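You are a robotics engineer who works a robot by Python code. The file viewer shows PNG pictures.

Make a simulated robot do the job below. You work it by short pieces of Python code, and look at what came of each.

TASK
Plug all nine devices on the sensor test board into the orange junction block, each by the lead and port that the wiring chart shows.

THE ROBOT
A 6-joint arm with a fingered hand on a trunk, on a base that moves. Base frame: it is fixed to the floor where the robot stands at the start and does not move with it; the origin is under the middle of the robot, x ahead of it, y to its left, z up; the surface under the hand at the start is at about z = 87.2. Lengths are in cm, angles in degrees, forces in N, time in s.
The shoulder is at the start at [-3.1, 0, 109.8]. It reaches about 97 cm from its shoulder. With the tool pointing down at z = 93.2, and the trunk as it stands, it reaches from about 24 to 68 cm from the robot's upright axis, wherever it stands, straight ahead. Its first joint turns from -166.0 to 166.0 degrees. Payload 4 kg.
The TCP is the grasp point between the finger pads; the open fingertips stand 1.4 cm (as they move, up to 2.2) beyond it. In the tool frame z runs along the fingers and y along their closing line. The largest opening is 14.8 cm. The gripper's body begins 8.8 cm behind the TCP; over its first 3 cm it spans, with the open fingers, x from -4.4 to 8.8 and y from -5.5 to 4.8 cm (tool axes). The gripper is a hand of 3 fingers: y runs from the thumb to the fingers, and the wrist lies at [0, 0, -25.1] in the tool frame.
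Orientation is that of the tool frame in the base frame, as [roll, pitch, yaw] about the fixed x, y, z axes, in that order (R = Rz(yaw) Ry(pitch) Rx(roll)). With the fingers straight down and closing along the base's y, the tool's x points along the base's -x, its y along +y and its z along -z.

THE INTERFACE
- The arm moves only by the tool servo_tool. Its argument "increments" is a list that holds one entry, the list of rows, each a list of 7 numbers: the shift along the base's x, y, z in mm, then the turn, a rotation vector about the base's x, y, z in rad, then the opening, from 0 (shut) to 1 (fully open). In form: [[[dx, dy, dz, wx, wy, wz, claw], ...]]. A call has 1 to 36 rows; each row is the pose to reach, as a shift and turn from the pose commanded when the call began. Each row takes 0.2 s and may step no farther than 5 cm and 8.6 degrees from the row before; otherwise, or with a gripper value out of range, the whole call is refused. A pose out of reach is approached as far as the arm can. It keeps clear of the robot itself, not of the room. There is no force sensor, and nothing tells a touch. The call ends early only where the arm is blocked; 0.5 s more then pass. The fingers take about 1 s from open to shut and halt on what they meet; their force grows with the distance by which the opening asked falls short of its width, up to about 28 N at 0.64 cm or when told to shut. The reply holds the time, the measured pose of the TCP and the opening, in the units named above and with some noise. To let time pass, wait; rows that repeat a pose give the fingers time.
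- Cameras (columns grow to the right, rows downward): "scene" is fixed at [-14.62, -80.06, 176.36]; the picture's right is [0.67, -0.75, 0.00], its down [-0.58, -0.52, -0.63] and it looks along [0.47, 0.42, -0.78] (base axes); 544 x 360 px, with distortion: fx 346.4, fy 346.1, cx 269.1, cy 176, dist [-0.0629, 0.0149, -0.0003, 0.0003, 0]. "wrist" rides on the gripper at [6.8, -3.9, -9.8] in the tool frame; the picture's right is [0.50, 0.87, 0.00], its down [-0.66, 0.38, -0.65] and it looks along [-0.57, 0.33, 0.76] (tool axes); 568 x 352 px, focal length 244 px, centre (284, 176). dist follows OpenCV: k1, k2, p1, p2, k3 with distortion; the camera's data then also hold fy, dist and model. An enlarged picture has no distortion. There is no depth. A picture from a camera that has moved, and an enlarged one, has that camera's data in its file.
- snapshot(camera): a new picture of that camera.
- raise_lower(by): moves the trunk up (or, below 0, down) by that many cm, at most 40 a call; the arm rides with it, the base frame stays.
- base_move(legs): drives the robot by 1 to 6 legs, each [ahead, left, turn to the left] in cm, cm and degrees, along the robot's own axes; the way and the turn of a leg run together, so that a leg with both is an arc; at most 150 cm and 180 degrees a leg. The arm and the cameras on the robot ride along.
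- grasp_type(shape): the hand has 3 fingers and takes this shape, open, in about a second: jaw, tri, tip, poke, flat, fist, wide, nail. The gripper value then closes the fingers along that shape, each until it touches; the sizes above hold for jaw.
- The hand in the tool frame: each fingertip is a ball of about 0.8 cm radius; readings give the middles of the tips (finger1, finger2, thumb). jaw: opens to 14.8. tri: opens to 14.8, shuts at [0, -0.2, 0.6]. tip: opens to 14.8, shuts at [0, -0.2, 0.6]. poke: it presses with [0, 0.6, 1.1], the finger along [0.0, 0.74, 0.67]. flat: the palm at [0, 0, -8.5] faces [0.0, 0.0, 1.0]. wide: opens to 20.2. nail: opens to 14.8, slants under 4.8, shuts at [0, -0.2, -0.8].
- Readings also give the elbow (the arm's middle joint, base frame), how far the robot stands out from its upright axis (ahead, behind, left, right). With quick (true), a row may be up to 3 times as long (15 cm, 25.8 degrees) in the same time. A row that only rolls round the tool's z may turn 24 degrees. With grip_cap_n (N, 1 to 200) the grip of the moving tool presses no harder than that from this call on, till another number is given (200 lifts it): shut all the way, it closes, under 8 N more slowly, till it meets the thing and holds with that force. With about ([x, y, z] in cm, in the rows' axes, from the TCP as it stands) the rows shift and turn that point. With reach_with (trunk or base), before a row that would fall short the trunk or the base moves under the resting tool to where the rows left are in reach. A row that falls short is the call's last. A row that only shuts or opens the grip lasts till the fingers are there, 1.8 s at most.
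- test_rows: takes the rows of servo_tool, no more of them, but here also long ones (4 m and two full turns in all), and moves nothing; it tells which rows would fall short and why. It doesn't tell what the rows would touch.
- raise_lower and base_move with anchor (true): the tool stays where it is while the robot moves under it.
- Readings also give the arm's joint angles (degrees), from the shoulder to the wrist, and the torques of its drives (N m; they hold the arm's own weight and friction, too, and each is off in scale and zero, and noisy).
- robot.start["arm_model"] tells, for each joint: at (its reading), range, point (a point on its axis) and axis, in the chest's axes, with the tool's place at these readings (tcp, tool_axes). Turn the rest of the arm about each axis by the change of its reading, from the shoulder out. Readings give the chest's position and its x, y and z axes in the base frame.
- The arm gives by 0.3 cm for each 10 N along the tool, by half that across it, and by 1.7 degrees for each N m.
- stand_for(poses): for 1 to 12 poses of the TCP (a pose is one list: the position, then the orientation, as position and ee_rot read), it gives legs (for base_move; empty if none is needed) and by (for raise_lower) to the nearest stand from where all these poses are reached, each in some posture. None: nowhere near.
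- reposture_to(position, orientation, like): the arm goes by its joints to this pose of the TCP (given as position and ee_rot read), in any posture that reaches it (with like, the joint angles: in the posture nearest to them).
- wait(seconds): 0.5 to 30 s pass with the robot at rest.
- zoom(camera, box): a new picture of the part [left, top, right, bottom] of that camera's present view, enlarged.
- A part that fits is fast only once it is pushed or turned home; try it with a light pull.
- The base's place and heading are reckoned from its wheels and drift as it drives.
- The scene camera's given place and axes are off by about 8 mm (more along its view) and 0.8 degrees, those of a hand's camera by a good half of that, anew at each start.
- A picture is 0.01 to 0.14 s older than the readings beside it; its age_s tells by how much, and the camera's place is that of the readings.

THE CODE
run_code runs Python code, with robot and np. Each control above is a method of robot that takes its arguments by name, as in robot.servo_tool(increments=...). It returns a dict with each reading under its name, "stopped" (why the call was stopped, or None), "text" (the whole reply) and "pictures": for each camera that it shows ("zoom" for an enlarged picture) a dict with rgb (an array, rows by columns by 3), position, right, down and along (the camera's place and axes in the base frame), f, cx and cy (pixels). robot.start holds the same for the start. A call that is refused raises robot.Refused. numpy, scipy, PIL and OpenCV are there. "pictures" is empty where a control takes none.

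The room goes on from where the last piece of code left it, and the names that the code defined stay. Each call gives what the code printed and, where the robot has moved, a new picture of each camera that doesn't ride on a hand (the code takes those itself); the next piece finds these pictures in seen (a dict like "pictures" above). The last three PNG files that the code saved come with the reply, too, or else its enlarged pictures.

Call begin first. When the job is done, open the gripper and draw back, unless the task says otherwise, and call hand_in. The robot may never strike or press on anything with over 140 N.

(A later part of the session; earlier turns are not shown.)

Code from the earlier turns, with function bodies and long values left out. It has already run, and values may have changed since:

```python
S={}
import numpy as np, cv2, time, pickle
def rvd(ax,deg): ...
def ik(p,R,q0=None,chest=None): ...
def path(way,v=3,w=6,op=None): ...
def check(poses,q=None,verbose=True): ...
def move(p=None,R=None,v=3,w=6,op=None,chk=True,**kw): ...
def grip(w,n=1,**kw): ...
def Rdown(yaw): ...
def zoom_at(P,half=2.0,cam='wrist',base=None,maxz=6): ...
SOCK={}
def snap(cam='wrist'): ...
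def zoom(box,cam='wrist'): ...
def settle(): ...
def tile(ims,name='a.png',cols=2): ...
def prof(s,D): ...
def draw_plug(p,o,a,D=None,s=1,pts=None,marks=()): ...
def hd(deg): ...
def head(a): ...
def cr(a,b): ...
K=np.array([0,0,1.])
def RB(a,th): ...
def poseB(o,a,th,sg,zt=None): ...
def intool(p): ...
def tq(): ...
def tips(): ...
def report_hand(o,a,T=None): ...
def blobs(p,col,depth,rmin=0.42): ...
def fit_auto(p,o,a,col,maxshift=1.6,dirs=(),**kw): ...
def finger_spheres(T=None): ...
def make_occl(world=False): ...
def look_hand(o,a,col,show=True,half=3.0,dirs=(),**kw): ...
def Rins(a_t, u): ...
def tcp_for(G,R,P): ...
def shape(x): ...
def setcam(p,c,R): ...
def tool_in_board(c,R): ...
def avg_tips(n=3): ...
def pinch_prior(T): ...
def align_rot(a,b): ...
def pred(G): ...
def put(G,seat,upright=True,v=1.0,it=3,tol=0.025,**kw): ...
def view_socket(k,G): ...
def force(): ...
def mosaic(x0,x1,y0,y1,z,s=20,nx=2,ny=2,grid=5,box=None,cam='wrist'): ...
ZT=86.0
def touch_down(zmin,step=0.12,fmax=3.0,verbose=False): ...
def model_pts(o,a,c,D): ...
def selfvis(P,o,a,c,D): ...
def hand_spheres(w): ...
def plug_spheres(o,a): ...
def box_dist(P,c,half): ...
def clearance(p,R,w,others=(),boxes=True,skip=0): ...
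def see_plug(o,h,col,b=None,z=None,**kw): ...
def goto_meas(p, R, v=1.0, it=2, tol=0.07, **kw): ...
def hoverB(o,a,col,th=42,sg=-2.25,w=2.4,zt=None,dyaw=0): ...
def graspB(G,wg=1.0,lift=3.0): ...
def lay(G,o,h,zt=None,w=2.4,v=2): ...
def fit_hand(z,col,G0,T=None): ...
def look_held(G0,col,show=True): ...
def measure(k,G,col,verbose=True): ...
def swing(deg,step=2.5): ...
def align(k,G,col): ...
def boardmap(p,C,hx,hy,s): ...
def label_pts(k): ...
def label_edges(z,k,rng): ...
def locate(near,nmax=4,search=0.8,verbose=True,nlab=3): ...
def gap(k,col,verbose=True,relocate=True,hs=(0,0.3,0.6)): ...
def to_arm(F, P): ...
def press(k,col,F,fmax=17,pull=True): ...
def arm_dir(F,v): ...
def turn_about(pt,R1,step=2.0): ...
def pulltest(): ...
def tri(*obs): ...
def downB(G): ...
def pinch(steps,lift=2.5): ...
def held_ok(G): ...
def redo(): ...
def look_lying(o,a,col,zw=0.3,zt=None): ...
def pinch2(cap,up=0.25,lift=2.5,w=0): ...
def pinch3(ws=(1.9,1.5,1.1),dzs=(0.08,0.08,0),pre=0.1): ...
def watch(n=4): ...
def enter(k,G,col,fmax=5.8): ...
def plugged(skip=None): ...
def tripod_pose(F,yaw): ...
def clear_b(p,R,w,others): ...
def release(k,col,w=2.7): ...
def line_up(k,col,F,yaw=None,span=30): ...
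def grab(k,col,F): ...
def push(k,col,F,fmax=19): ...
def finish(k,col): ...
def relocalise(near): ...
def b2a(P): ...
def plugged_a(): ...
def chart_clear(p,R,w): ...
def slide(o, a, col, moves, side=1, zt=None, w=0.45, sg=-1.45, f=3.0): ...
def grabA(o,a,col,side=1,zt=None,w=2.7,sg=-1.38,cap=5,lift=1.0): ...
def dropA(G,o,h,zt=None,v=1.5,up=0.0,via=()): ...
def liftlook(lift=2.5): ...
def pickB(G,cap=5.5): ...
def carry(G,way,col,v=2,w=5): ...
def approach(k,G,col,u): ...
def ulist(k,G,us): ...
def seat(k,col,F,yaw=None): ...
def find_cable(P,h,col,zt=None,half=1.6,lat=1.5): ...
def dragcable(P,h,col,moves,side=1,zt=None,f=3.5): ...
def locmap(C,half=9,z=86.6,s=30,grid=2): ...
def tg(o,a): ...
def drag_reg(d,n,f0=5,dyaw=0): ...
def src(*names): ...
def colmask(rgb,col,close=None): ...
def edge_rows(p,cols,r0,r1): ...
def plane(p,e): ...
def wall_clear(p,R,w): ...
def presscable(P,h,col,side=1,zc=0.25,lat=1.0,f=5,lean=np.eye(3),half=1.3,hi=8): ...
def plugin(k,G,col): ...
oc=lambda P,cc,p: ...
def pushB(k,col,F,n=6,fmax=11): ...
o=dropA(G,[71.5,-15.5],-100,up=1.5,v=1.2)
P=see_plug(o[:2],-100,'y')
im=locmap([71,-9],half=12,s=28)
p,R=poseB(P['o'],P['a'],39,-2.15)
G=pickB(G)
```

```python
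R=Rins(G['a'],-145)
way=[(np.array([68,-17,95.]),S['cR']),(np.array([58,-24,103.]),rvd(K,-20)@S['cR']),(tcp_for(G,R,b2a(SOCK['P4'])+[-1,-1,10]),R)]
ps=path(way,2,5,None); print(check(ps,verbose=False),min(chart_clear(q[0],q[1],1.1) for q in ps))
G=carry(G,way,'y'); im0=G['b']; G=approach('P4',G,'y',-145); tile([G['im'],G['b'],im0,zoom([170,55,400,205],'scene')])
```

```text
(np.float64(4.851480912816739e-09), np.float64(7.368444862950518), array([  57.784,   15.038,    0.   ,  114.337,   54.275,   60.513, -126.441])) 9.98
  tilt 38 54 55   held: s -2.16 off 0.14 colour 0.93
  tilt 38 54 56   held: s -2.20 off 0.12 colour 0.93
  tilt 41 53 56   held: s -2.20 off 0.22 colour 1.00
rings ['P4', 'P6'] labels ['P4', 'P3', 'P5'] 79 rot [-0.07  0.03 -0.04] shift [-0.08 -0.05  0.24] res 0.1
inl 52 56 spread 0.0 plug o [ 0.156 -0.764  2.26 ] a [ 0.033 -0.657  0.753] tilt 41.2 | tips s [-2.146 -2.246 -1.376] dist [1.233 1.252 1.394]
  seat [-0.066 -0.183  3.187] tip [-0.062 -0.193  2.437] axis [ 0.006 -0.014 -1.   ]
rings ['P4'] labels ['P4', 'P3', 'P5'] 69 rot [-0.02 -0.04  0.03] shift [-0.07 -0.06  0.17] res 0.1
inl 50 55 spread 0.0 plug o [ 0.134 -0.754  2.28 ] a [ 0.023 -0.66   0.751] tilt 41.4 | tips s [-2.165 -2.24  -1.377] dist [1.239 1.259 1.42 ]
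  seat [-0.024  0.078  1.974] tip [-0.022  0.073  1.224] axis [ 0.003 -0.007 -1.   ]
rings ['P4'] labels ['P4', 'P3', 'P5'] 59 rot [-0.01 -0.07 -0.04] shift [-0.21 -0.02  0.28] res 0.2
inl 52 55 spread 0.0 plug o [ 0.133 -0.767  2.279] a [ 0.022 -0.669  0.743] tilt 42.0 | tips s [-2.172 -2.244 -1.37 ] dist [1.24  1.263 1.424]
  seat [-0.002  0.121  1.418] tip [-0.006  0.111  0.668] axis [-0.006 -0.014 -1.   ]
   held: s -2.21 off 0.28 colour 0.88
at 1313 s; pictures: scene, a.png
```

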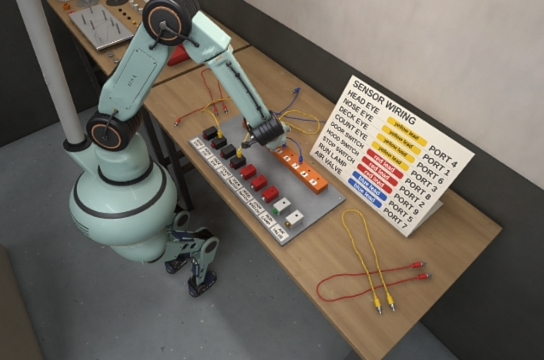

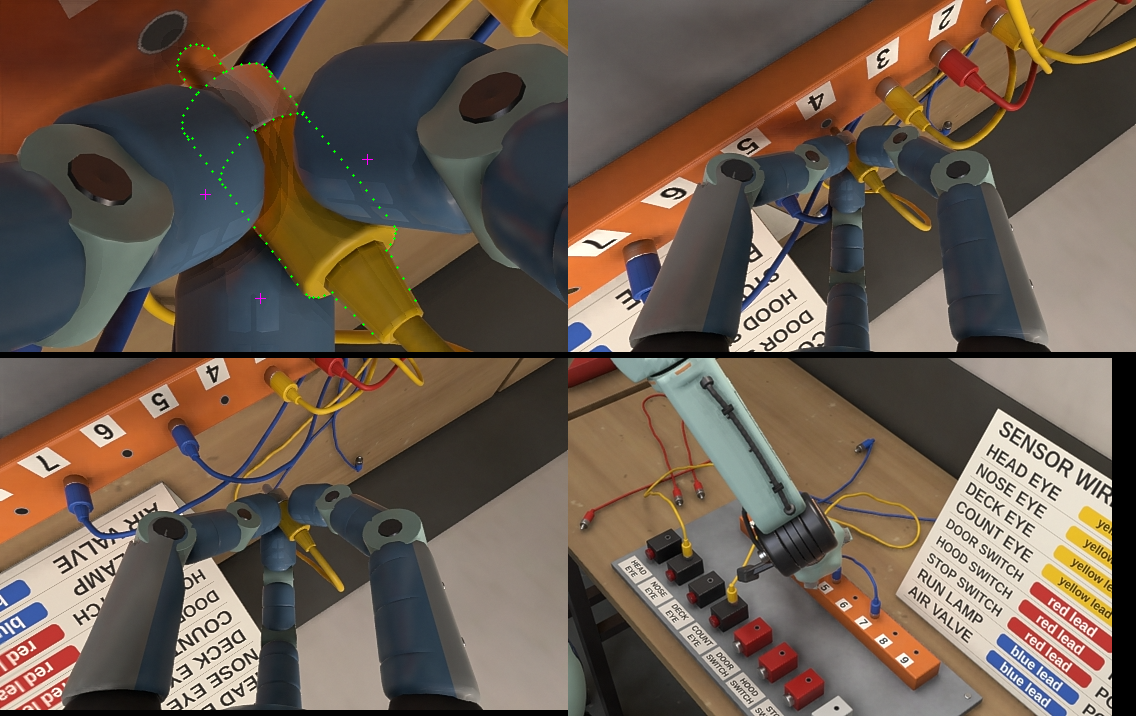

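```python
def pushB(k,col,F,n=6,fmax=8.5,gmin=0.15):
    s0=None
    for i in range(n):
        e=(F['o']-2.15*F['a']-SOCK[k])*[1,1,0]
        move(S['cp']-np.clip(arm_dir(F,e)*0.5,-0.08,0.08)+[0,0,-0.12],None); f=force()
        F=gap(k,col,verbose=False,hs=(F['gap'],max(F['gap']-0.3,0),0.0)); T=F['tp']+tips()@F['tR'].T-SOCK[k]; s=T[:2,2].mean()-F['gap']; s0=s0 or s
        print(np.round(f,1),'gap %.2f'%F['gap'],np.round(F['a'][:2],2),F['nin'],'tipz',np.round(T[:,2],2),'s %.2f'%s,'w',S['r']['grip_width'])
        if f[2]>fmax or F['gap']<gmin or F['a'][2]>-0.988 or T[2,2]<0.95 or s<s0-0.25: break
    return F
ok=enter('P4',G,'y'); F=gap('P4','y',hs=(0.3,0.5,0.7))
if ok and F['gap']<0.75: F=pushB('P4','y',F,n=7,fmax=10)
tile([F['im'],snap()])
```

```text
start [-0.07  0.03] 1.26
   [-0.04  0.1 ] 0.76 [0.3 0.5 1.6]
   [-0.09 -0.07] 0.69 [-0.3  0.5  3.6]
   [-0.11 -0.03] 0.4 [-0.1  0.3  4.2]
   [ 0.04 -0.09] 0.49 [-0.2  0.1  5.3]
   [ 0.03 -0.12] 0.36 [-0.3 -0.4  5.6]
rings [] labels ['P4', 'P3', 'P2'] 80 rot [ 0.    0.03 -0.03] shift [-0.14 -0.01  0.24] res 0.1
gap P4 [ 0.03 -0.03  0.61] axis [-0.05  0.04 -1.  ] inl 43 48 [(0.35, 21), (0.62, 39), (0.61, 43), (0.61, 40)]
[ 0.1 -0.5  5.7] gap 0.58 [-0.02  0.02] 40 tipz [2.48 2.49 1.56] s 1.90 w 1.52
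[ 0.6 -0.1  5.8] gap 0.55 [-0.07 -0.01] 39 tipz [2.36 2.36 1.44] s 1.81 w 1.52
[ 0.2 -0.3  5.9] gap 0.57 [-0.05 -0.  ] 42 tipz [2.24 2.24 1.32] s 1.67 w 1.52
[ 0.5 -1.   4.9] gap 0.52 [-0.08 -0.04] 38 tipz [1.98 2.09 1.16] s 1.52 w 1.52
at 1320 s; pictures: scene, a.png
```

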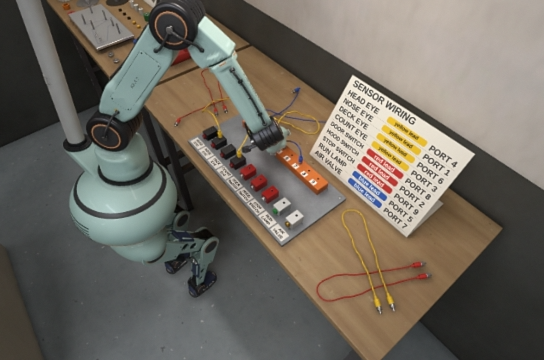

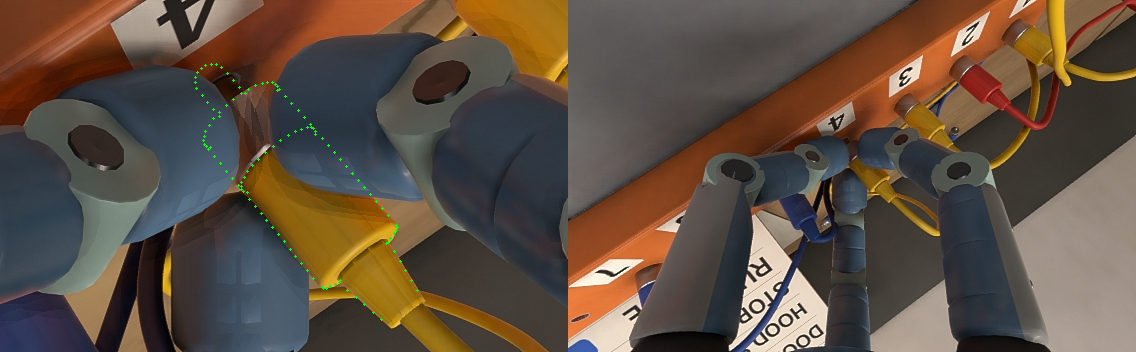

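```python
grip(1.1,2,grip_cap_n=11); print(S['r']['grip_width'],tips().ravel(),np.round(force(),1)); F=gap('P4','y',hs=(0.3,0.5,0.7))
if F['a'][2]<-0.988 and F['gap']<0.65: F=pushB('P4','y',F,n=4,fmax=9.5)
tile([F['im'],snap()])
```

```text
1.31 [ 1.2   0.39  0.38 -1.12  0.5   0.38 -0.06 -0.37  0.11] [ 1.5 -0.3  4. ]
rings ['P8'] labels ['P4', 'P3', 'P5'] 46 rot [0. 0. 0.] shift [-0.08 -0.01  0.15] res 0.5
gap P4 [0.07 0.05 0.77] axis [-0.08 -0.05 -1.  ] inl 24 26 [(0.54, 23), (0.54, 23), (0.77, 24), (0.74, 17)]
at 1321 s; pictures: scene, a.png
```

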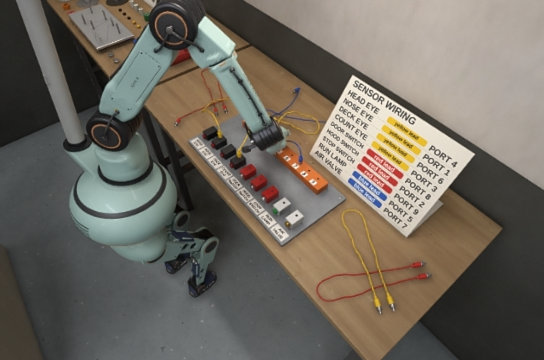

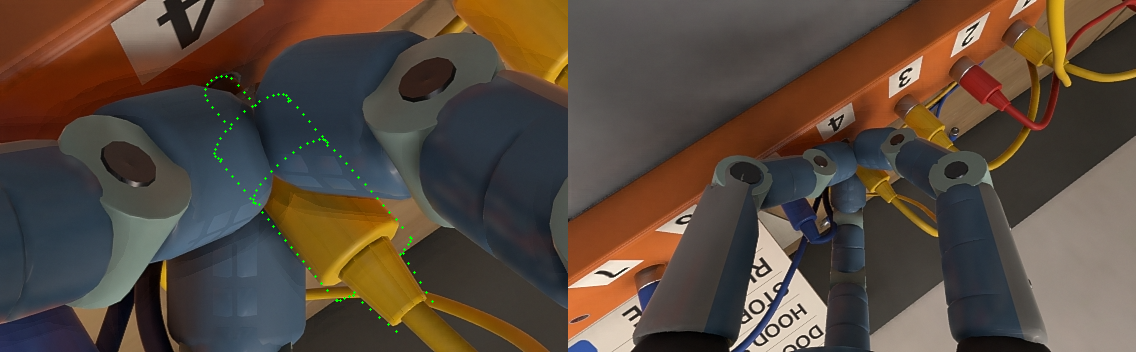

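```python
z0=S['p'][2]
for i in range(5):
    move(S['cp']+[0,0,-0.12],None); f=force(); print(np.round(f,1),round(z0-S['p'][2],2),S['r']['grip_width'],tips().ravel())
    if f[2]>9.5: break
F=gap('P4','y',hs=(0.1,0.3,0.5)); T=F['tp']+tips()@F['tR'].T-SOCK['P4']; print(T); tile([F['im'],snap()])
```

```text
[-0.4 -0.9  6. ] 0.13 1.04 [ 1.21  0.5   0.55 -1.09  0.56  0.47 -0.01 -0.61  0.27]
[-1.9 -0.6  5.2] 0.15 1.04 [ 1.27  0.58  0.66 -1.31  0.77  0.6   0.   -0.85  0.39]
[-0.2  1.5  8.9] 0.18 1.15 [ 1.24  0.72  0.54 -1.31  0.77  0.6  -0.01 -0.97  0.34]
[-1.4  0.7 12.6] 0.14 1.01 [ 1.24  0.72  0.54 -1.33  0.68  0.66 -0.01 -0.97  0.34]
rings ['P8'] labels ['P4', 'P3', 'P2'] 76 rot [-0.02 -0.01 -0.04] shift [-0.11 -0.06  0.15] res 0.2
gap P4 [0.06 0.05 0.56] axis [-0.08 -0.06 -0.99] inl 44 47 [(0.25, 20), (0.24, 23), (0.56, 44), (0.56, 42)]
[[-0.855  0.86   1.863]
 [ 0.578 -1.278  1.836]
 [-1.338 -0.976  0.938]]
at 1324 s; pictures: scene, a.png
```

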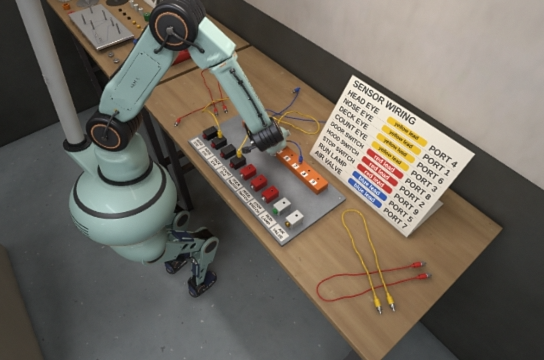

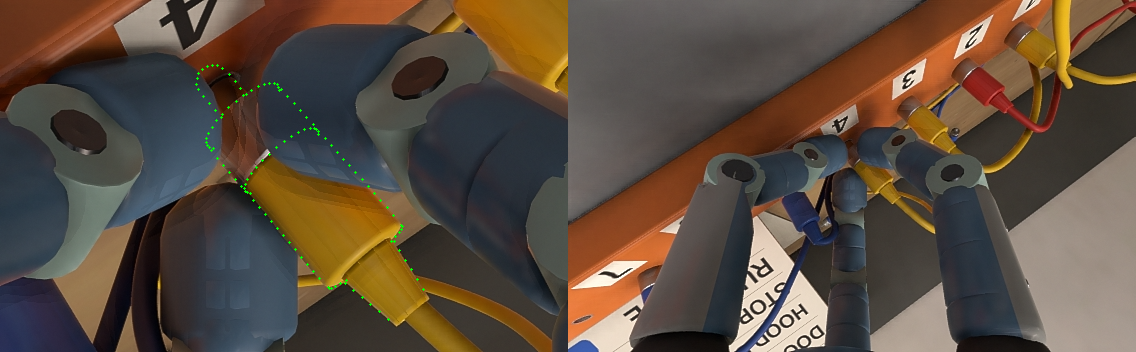

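```python
print([(w,min(v for n,v in clearance(S['p']+[0,0,0.4],S['R'],w,plugged_a()).items() if n[:2]=='pl')) for w in(1.1,2.0,2.4,2.7)])
move(S['cp']+[0,0,0.25],None,v=0.2); print(np.round(force(),1))
grip(2.4,5,grip_cap_n=200); settle(); F=gap('P4','y',hs=(0.3,0.65)); tile([F['im'],snap()])
```

```text
[(1.1, 0.76), (2.0, 0.87), (2.4, 0.94), (2.7, 1.01)]
[-0.8  2.4 13.1]
rings [] labels ['P4', 'P3', 'P2'] 79 rot [ 0.03 -0.03 -0.05] shift [-0.19 -0.08  0.15] res 0.1
gap P4 [0.05 0.04 0.57] axis [-0.07 -0.04 -1.  ] inl 74 83 [(0.3, 35), (0.57, 74), (0.57, 74)]
at 1327 s; pictures: scene, a.png
```

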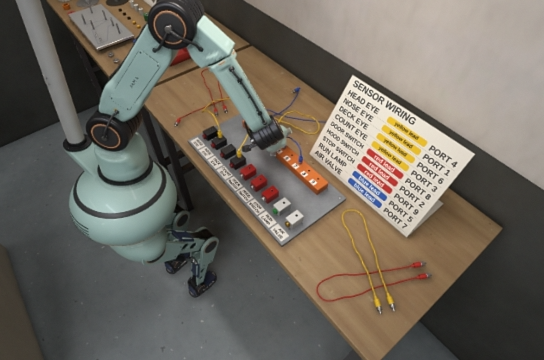

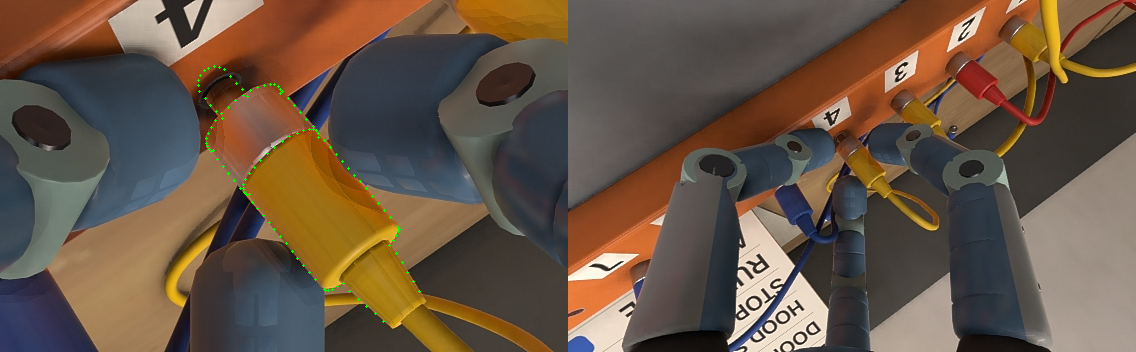

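```python
move(S['cp']+[0,0,0.8],None,v=0.4); settle(); F=gap('P4','y',hs=(0.3,0.6)); F=seat('P4','y',F); tile([F['im'],snap()])
```

```text
rings ['P4'] labels ['P4', 'P3', 'P2'] 78 rot [-0.14 -0.    0.  ] shift [-0.06 -0.06  0.23] res 0.2
gap P4 [0.05 0.03 0.56] axis [-0.08 -0.05 -1.  ] inl 74 86 [(0.29, 49), (0.56, 74), (0.56, 74)]
yaw 54 clear 0.42
rings ['P6'] labels ['P4', 'P3', 'P5'] 76 rot [-0.06  0.09 -0.1 ] shift [-0.    0.07  0.17] res 0.2
gap P4 [0.08 0.04 0.48] axis [-0.12 -0.05 -0.99] inl 79 90 [(0.48, 79), (0.46, 79), (0.46, 79)]
   in tool [-0.13  0.04  0.35] [ 0.04 -0.03  1.  ]
grab 1.7 [ 1.12  0.52  0.39 -1.14  0.6   0.37  0.03 -1.12  0.37]
gap P4 [ 0.03 -0.02  0.44] axis [-0.05  0.03 -1.  ] inl 32 34 [(0.44, 32), (0.44, 32), (0.44, 32), (0.44, 32)]
   centre [ 0.05 -0.09  2.75]
push [(0.03, 0.3), (0.16, 4.4), (0.21, 5.8), (0.43, 5.9), (0.73, 4.7), (0.76, 9.4), (0.76, 13.4), (0.8, 16.7), (0.79, 20.8)] [ 1.4 -1.7 20.8] [ 0.08 -0.19 -0.81]
rings ['P6'] labels ['P4', 'P3', 'P5'] 79 rot [-0.06  0.16 -0.06] shift [-0.09  0.09  0.11] res 0.3
gap P4 [-0.02  0.    0.12] axis [ 0.06 -0.01 -1.  ] inl 27 28 [(0.15, 25), (0.12, 27), (0.9, 15), (0.18, 19), (0.12, 27)]
pull True [(0.02, 14.6), (0.05, 10.4), (0.09, 5.8), (0.12, 4.2), (0.14, 2.5), (0.17, -0.6), (0.19, -2.4), (0.2, -3.8)]
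  back [ 4.6 -1.4  3.7] 0.13
rings ['P6'] labels ['P4', 'P3', 'P5'] 66 rot [-0.04  0.08 -0.08] shift [-0.09  0.03  0.18] res 0.3
gap P4 [-0.    0.01  0.04] axis [ 0.03 -0.01 -1.  ] inl 81 88 [(0.04, 80), (0.03, 80), (0.04, 81), (0.09, 80)]
DONE P4
at 1347 s; pictures: scene, a.png
```

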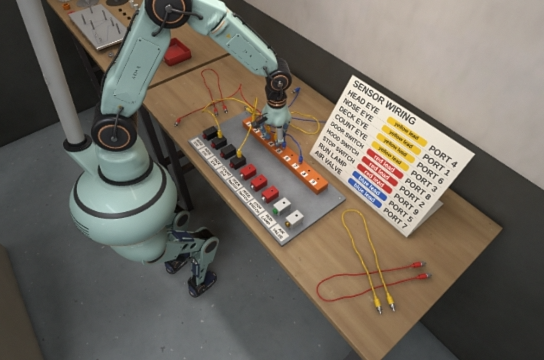

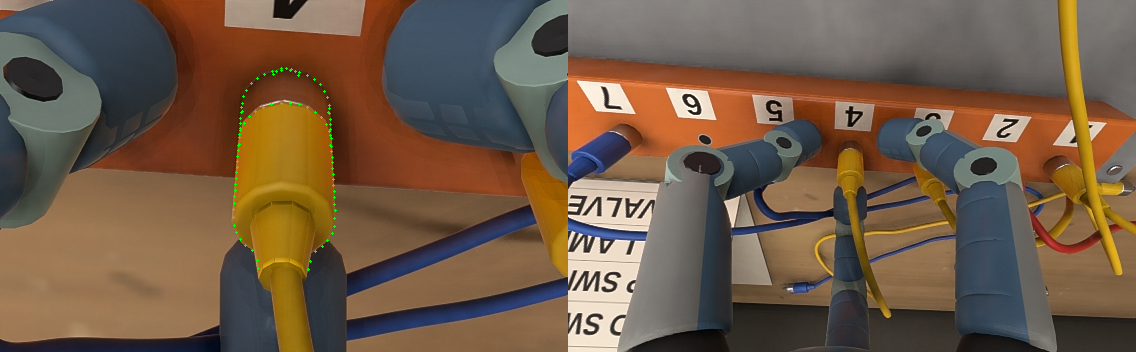

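```python
move(S['cp']+[0,0,14],None,v=1.5,op=4.5)
move([50,-4,121],rvd([0,1,0],8)@Rdown(60),op=14.8); settle()
im=mosaic(40,86,-42,26,86.6,s=16,nx=3,ny=2); im.save('m.png'); tile([zoom([170,55,345,175],'scene'),snap()])
```

```text
at 1352 s; pictures: scene, m.png, a.png
```

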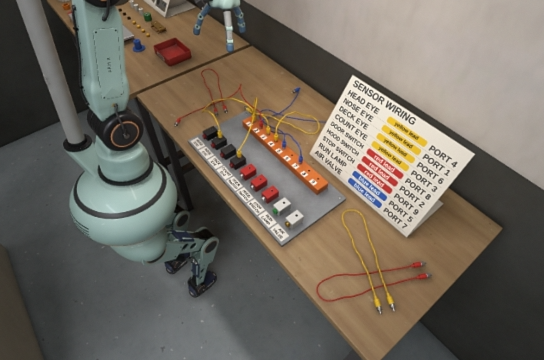

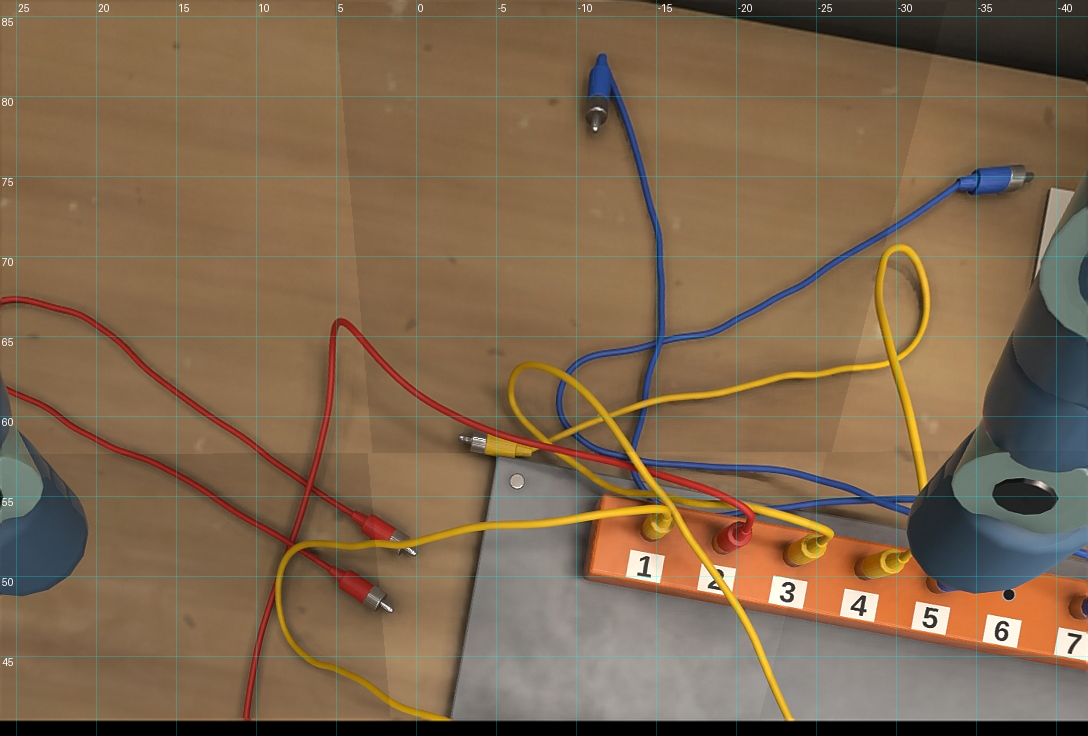

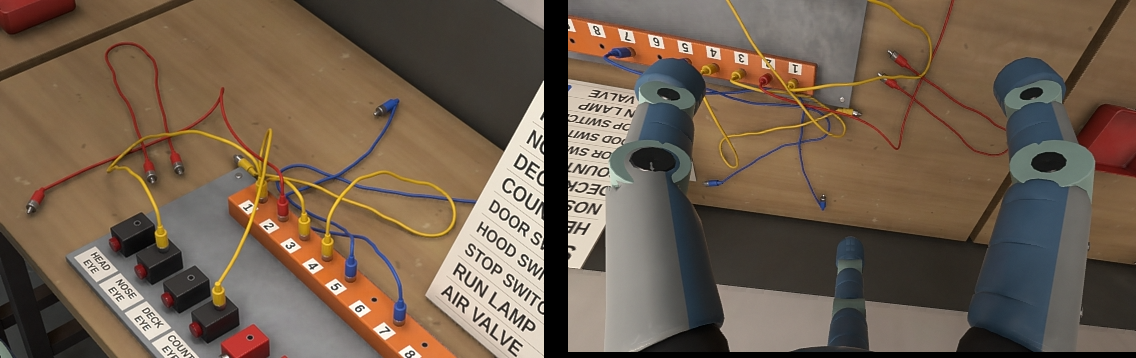

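```python
L=rvd([1,0,0],-6)
print([chart_clear(np.array([64,-32,z]),L@Rdown(10),1.1) for z in(87.7,95)])
move([63,-19,106],Rdown(10),op=3.2,w=8)
z=presscable([61.5,-19],-82,'y',side=1,lean=L,lat=1.2)
drag_reg([1.0,-6.5],9); im0=snap(); s0=zoom([215,70,345,155],'scene'); drag_reg([1.0,-6.0],9)
tile([im0,snap(),s0,zoom([215,70,345,155],'scene')])
```

```text
[1.65, 1.77]
cable [ 61.48 -19.    86.25] -80.5 1768
touch True [ 61.01 -19.13  87.71]
drag [ 61.91 -25.46  87.57] [0.2 3.2 4.5]
drag [ 62.79 -31.41  87.52] [-0.7  3.7  4. ]
at 1379 s; pictures: scene, a.png
```

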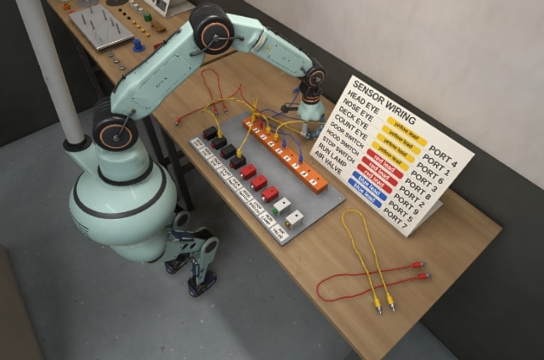

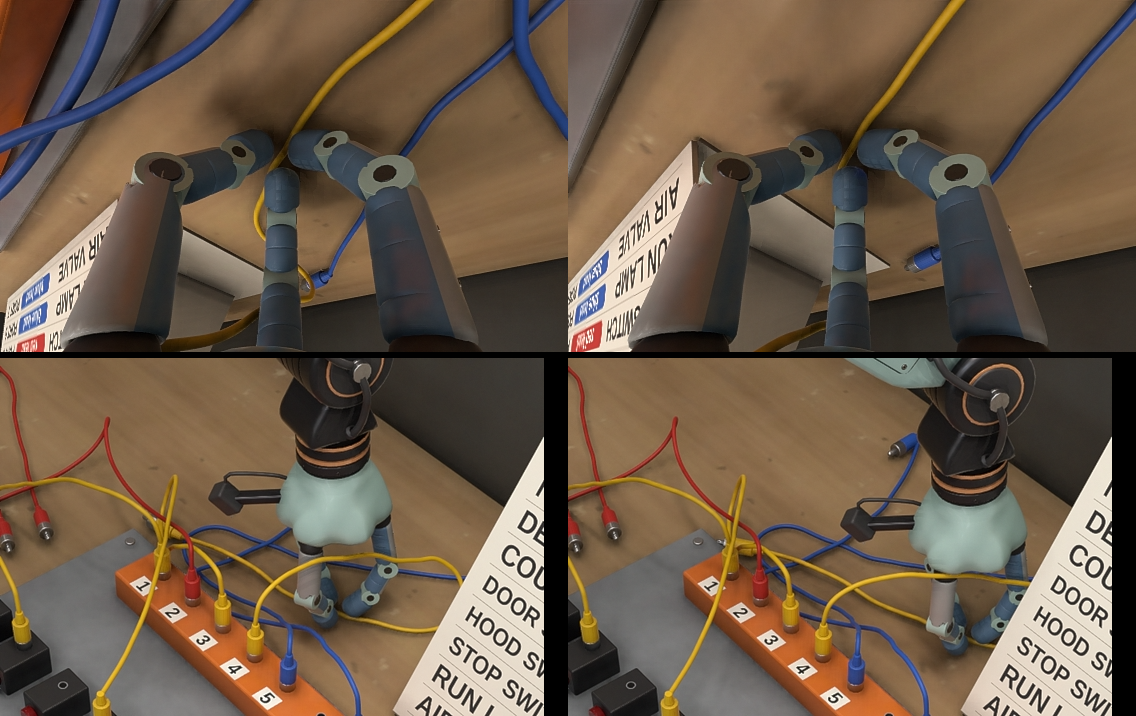

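```python
move(S['cp']+[0,0,1.0],None,v=0.3); grip(2.6,1); move(S['cp']+[1,4,3],None,v=1); move(S['cp']+[0,3,12],None,v=2)
move([58,-15,112],rvd([0,1,0],5)@Rdown(60),op=14.8); settle()
im=mosaic(48,86,-44,6,86.4,s=22,nx=3,ny=2,grid=2); im.save('m.png'); tile([zoom([215,70,345,155],'scene'),snap()])
```

```text
at 1387 s; pictures: scene, m.png, a.png
```

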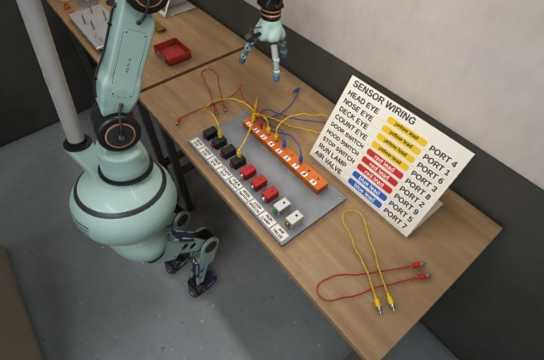

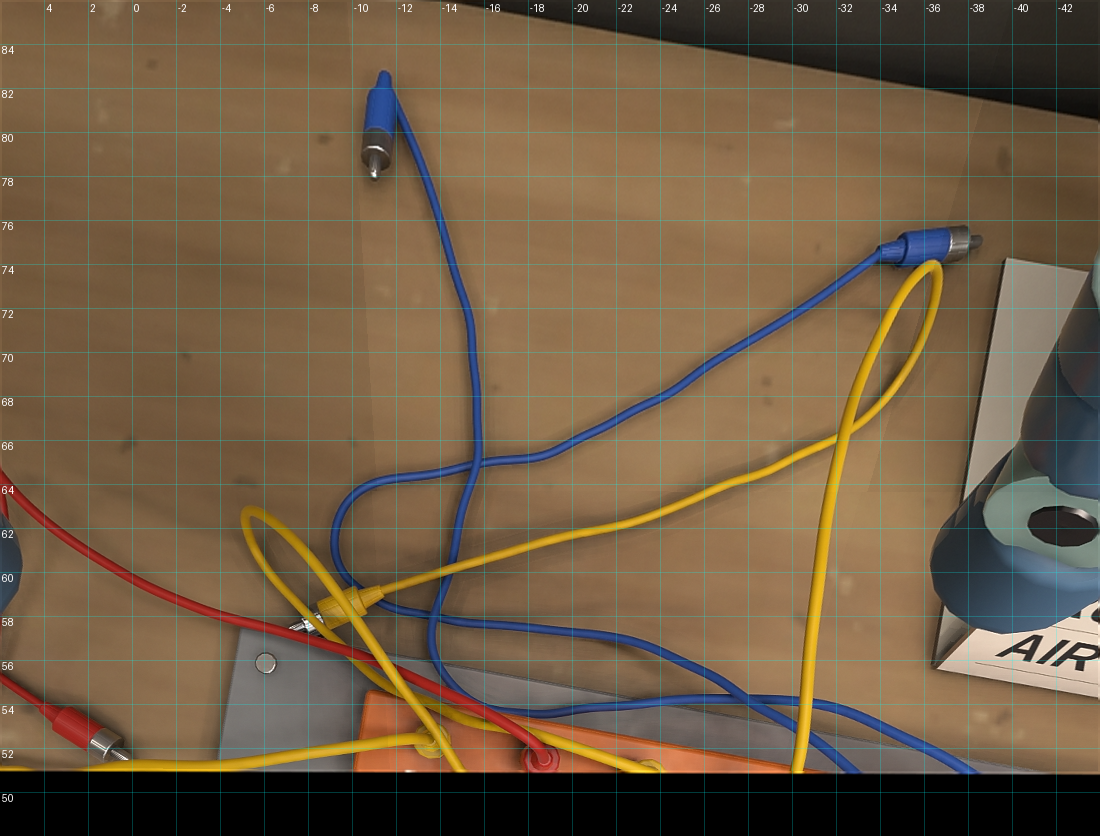

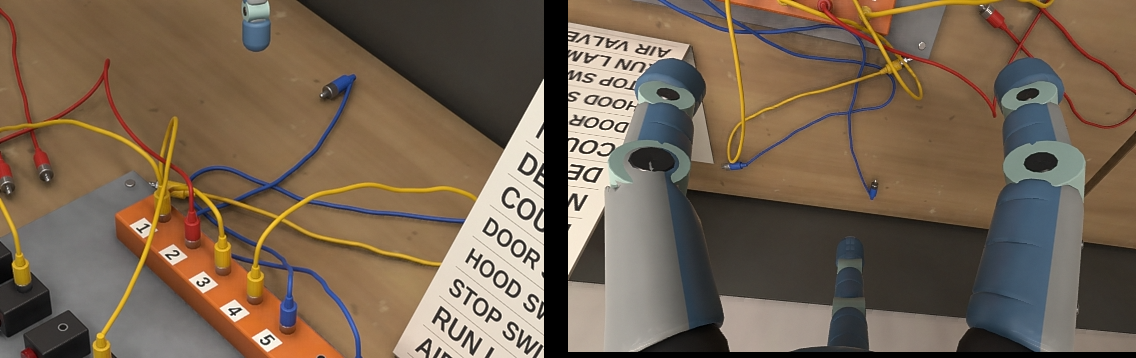

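```python
def presscable(P,h,col,side=1,zc=0.25,lat=1.0,f=5,lean=np.eye(3),half=1.3,hi=8,off=0.68):
    R=lean@Rdown(h+90*side); P=np.array([P[0],P[1],ZT])
    move(P+[0,0,hi],R,op=3.2,w=8,grip_cap_n=200); move(P+[0,0,3.2],R,v=1.5); settle()
    C,h,z=find_cable(P,h,col,ZT+zc-0.25,half=half,lat=lat); R=lean@Rdown(h+90*side)
    grip(1.1,2); m=(avg_tips()[0]+avg_tips()[1])/2 if False else np.array([0,off,0.6]); T=C-R@m; T[2]=ZT+2.3+zc-0.25
    goto_meas(T,R,v=0.6,it=2); settle(); Tt=S['p']+tips()@S['R'].T; print('lat off',np.round((Tt[:2]-C)@hd(h+90),2))
    print('touch',touch_down(ZT+1.1,step=0.12,fmax=f),S['p']); Tt=S['p']+tips()@S['R'].T; print('lat off',np.round((Tt[:2]-C)@hd(h+90),2)); S['hc']=h; return z
move([62,-18,106],Rdown(17),op=3.2,w=8)
z=presscable([61.3,-18.3],-74,'y',side=1,lat=1.2,f=6); im0=zoom_at(S['p']-[0,0,1.2],2.5)
drag_reg(hd(S['hc'])[:2]*4,8,f0=6); tile([im0,zoom_at(S['p']-[0,0,1.2],2.5),snap(),zoom([215,70,345,155],'scene')])
```

```text
cable [ 61.29 -18.3   86.25] -74.0 1743
lat off [-0.02 -0.07]
touch True [ 60.66 -18.66  87.65]
lat off [ 0.01 -0.15]
drag [ 61.65 -22.29  87.69] [-0.1  3.8  4.6]
at 1405 s; pictures: scene, a.png
```

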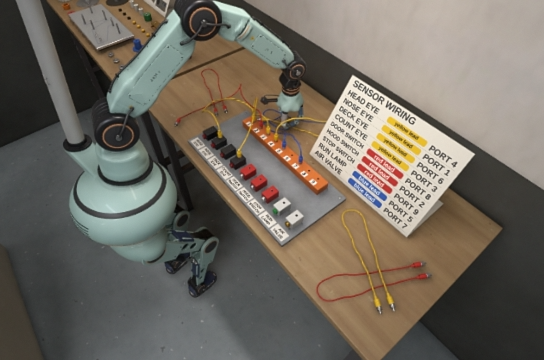

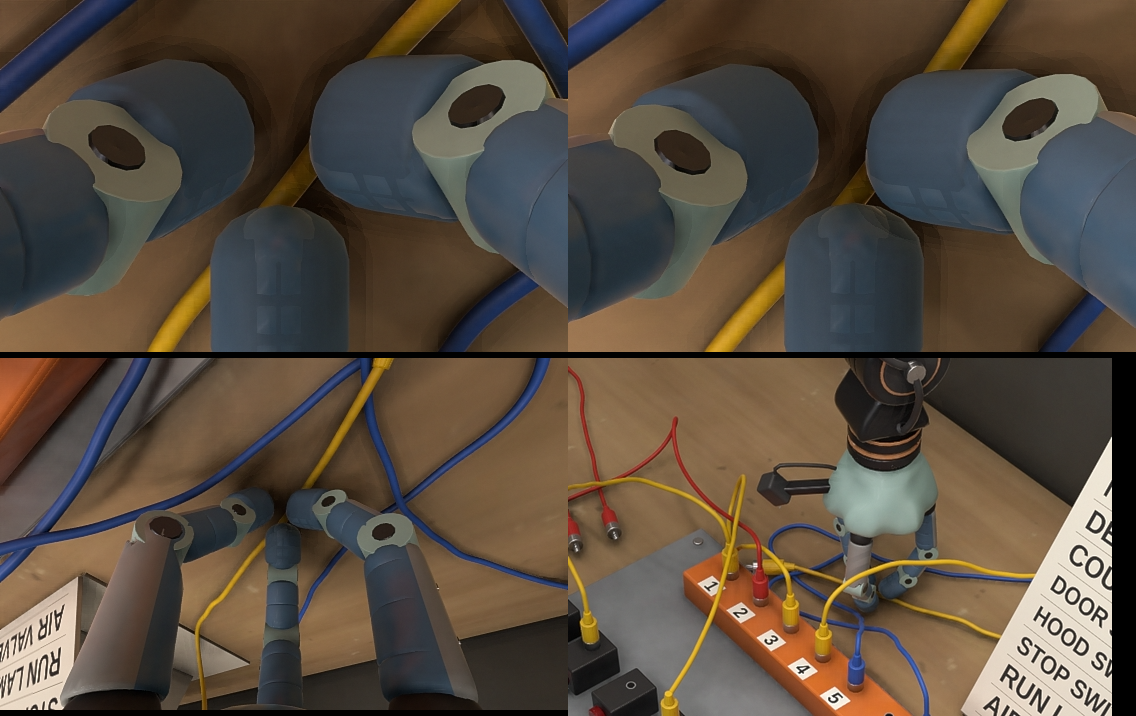

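```python
drag_reg(hd(S['hc'])[:2]*4,8,f0=6); im0=snap(); drag_reg(hd(S['hc'])[:2]*4,8,f0=6); print(chart_clear(S['p'],S['R'],1.1)); im1=snap()
move(S['cp']+[0,0,1.0],None,v=0.3); grip(2.6,1); move(S['cp']+[0,3,3],None,v=1); move(S['cp']+[0,3,12],None,v=2)
move([58,-15,112],rvd([0,1,0],5)@Rdown(60),op=14.8); settle()
im=mosaic(48,86,-44,6,86.4,s=22,nx=3,ny=2,grid=2); im.save('m.png'); tile([im0,im1,zoom([215,70,345,155],'scene')])
```

```text
drag [ 62.82 -26.06  87.86] [-1.4  5.7  6.5]
drag [ 63.84 -29.87  87.62] [-1.4  5.8  5.6]
2.33
at 1426 s; pictures: scene, m.png, a.png
```

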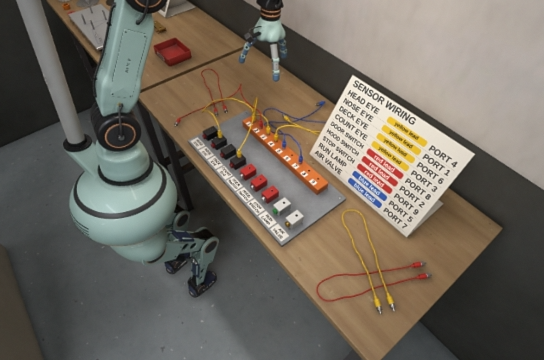

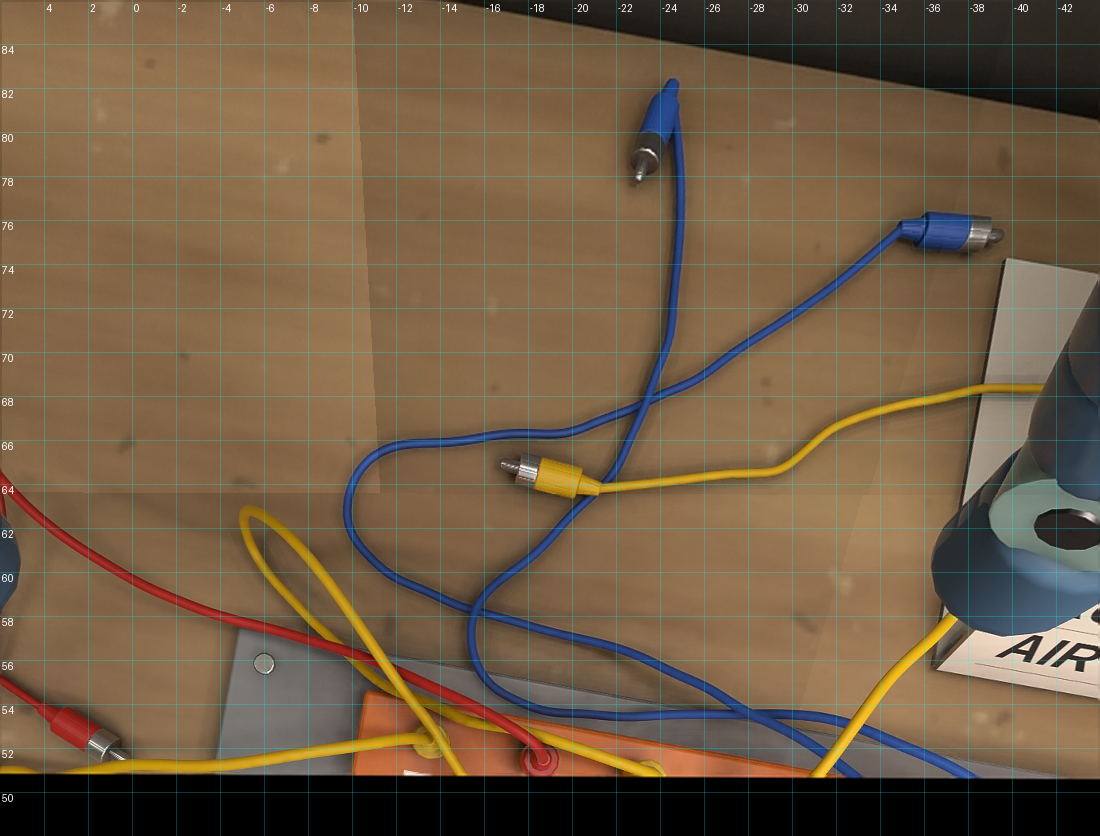

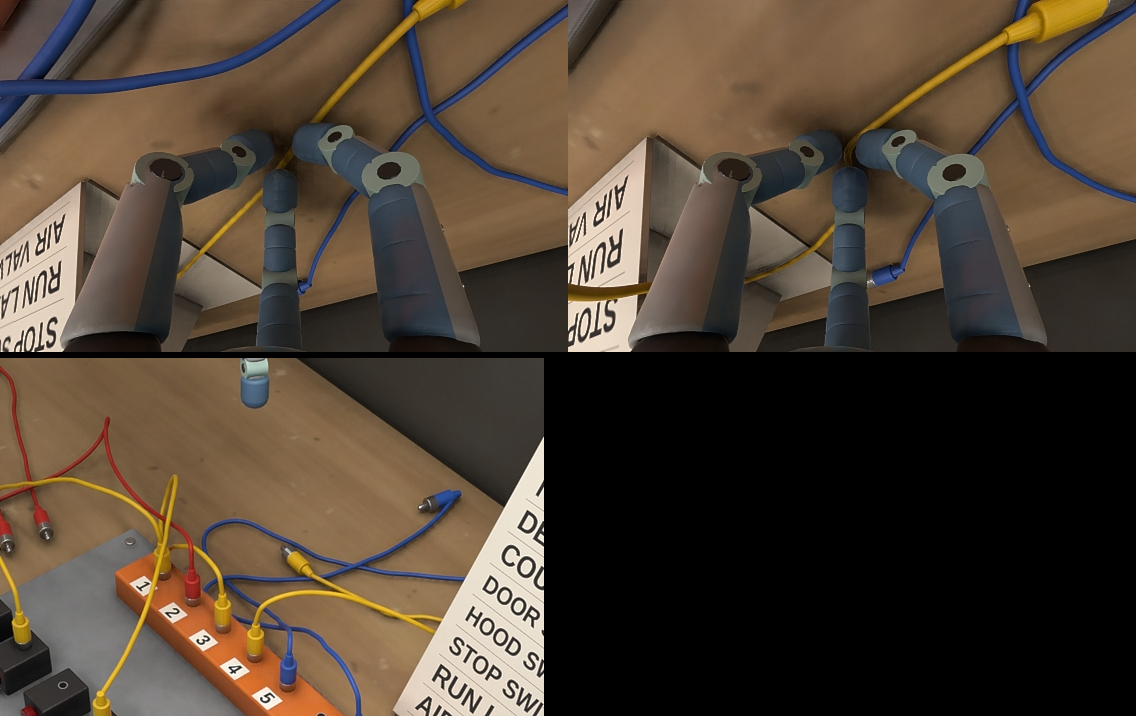

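```python
def grabA(o,a,col,side=1,zt=None,w=2.7,sg=-1.38,cap=5,lift=1.0,lean=np.eye(3),hmax=0.55):
    zt=ZT if zt is None else zt; S['pk']=dict(col=col,zt=zt)
    def tg(o,a): P=o+sg*a+0.5*hd(head(a)+90*side); P[2]=zt+1.5; return P-(lean@-K+K)*0.8,lean@Rdown(head(a)+90*side)
    P,R=tg(o,a); print('chart',chart_clear(P,R,w),'wall',wall_clear(P,R,w)); move(P+[0,0,6],R,op=w,w=8,grip_cap_n=200); move(P+[0,0,2.2],R,v=1.5); settle()
    G=look_lying(o,a,col,zt=zt); P,R=tg(G['wo'],G['wa'])
    goto_meas(P+[0,0,1.5],R,v=0.6); goto_meas(P+[0,0,0.7],R,v=0.5,it=1); ok=touch_down(P[2]-0.6,step=0.12,fmax=3); print('touch',ok,np.round(S['p']-P,2))
    dz=S['p'][2]-P[2]
    if dz>hmax: tile([G['im'],snap()]); raise RuntimeError('resting high')
    move(S['cp']+[0,0,0.2 if dz<0.25 else 0.08],None); grip(0.8,2,grip_cap_n=cap); print('grabA',S['r']['grip_width'],tips().ravel()); S['zA']=S['cp'][2]-zt; S['sideA']=side
    move(S['cp']+[0,0,lift],None,v=0.5); settle()
    at=np.array([-side,0,0.]); G2=look_hand(np.array([0,-0.4,0.75])-sg*at,at,col,half=2.6); G2['im0']=G['im']; return G2
P=see_plug([64.8,-17.5],78,'y'); move([64,-18,105],Rdown(-12),op=3,w=8)
G=grabA(P['o'],P['a'],'y',side=-1,w=2.5,lift=2.0); tile([G['im0'],G['im'],snap()])
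```

```text
plug [ 64.63 -17.54  86.69] head 75.3 inl 99 133
chart 12.61 wall 18.14
lying [ 64.64 -17.39  86.69] head 75.1 az -0.01 inl 97 106
touch True [0.01 0.15 0.16]
grabA 1.54 [ 1.19  0.87  0.49 -1.33  0.87  0.59  0.03 -1.5   0.57]
inl 59 70 plug o [ 0.781 -0.211  2.521] a [ 0.962 -0.099  0.254] tilt 75.3 | tips s [-0.316 -2.583 -1.174] dist [2.288 1.532 2.263]
at 1440 s; pictures: scene, a.png
```

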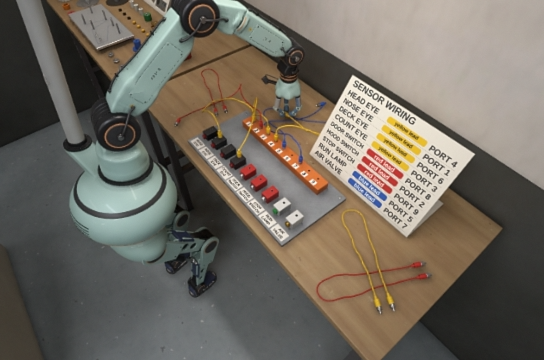

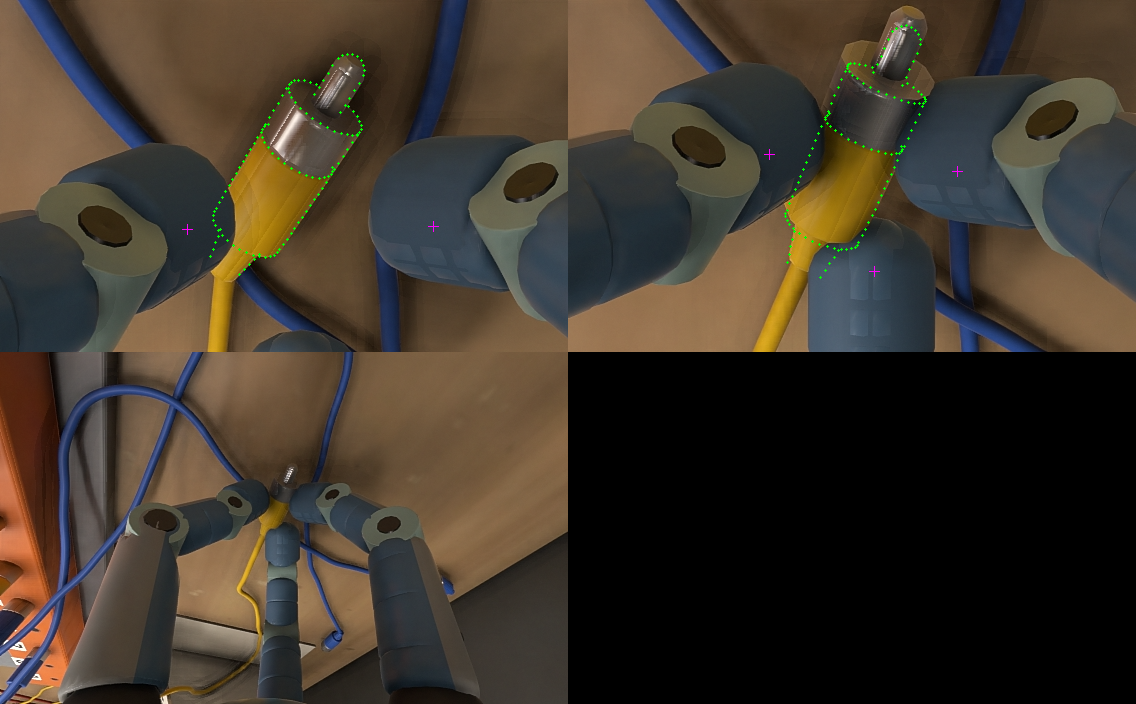

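```python
G['o']=np.array([1.3,-0.3,0.7])
o=dropA(G,[71,-2],80,up=1.5,v=1.0)
move(S['cp']+[0,-1,7],None,op=6); settle()
P=see_plug(o[:2],80,'y'); tile([P['im'],snap(),zoom([215,55,365,155],'scene')])
```

```text
plug [71.03 -1.72 86.68] head 81.1 inl 111 122
at 1450 s; pictures: scene, a.png
```

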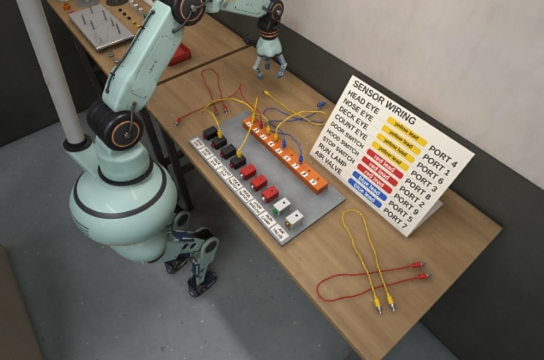

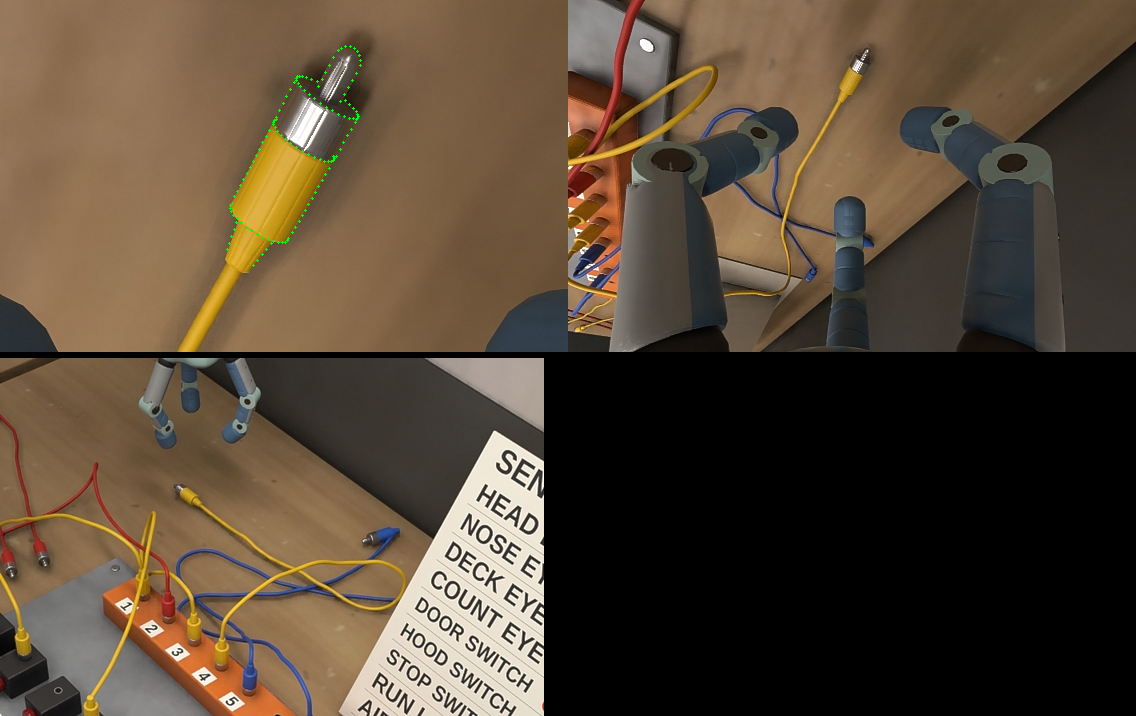

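```python
p,R=poseB(P['o'],P['a'],39,-2.15); print(wall_clear(p,R,2.4),chart_clear(p,R,2.4),ik(p,R,S['r']['joint angles'])); move(p+[0,0,11],R,op=3,w=8)
G=hoverB(P['o'],P['a'],'y',th=39,sg=-2.15); G=pickB(G); tile([G['im0'],G['im'],G['b']])
ulist('D1',G,[-230,-200,-180,-160,-140,-120])
```

```text
11.16 9.06 (array([21.822, 51.68 ,  0.   , 74.851, 55.959, 73.123, 45.575]), np.float64(2.250063551486258e-14))
lying [71.23 -1.6  86.69] head 80.1 az -0.0 inl 45 49
lying [71.2  -1.66 86.78] head 81.1 az -0.0 inl 83 88
touch True rel [0.18 0.16 0.01] dz -0.13 [ 0.1 -0.6  3. ]
pinch 1.41 [ 1.18  0.58  0.52 -1.41  0.72  0.5   0.03 -1.08  0.41]
   up 1.14 [ 1.28  0.69  0.61 -1.29  0.73  0.56  0.03 -1.35  0.57]
inl 62 63 spread 0.0 plug o [ 0.12  -0.368  2.683] a [ 0.052 -0.553  0.832] tilt 33.7 | tips s [-2.249 -2.446 -1.22 ] dist [1.305 1.312 1.987]
   held: s -2.35 off 0.26 colour 1.00
-230 plugs 3.6 chart 35.0 q [-20.   3.   0. 147. -62.  41. 128.] 3.9
-200 plugs 2.78 chart 34.34 q [ -5.  -4.   0. 147. -49.  24.  73.] 7.7
-180 plugs 2.36 chart 33.22 q [ 17.  -5.   0. 147.  29.  18. -44.] 8.3
-160 plugs 2.32 chart 32.25 q [  35.    0.    0.  147.   61.   34. -111.] 6.8
-140 plugs 2.08 chart 31.71 q [  42.    5.    0.  147.   64.   43. -140.] 4.0
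-120 plugs 0.5 chart 30.86 q [  43.    7.    0.  147.   62.   46. -157.] 0.7
at 1467 s; pictures: scene, a.png
```

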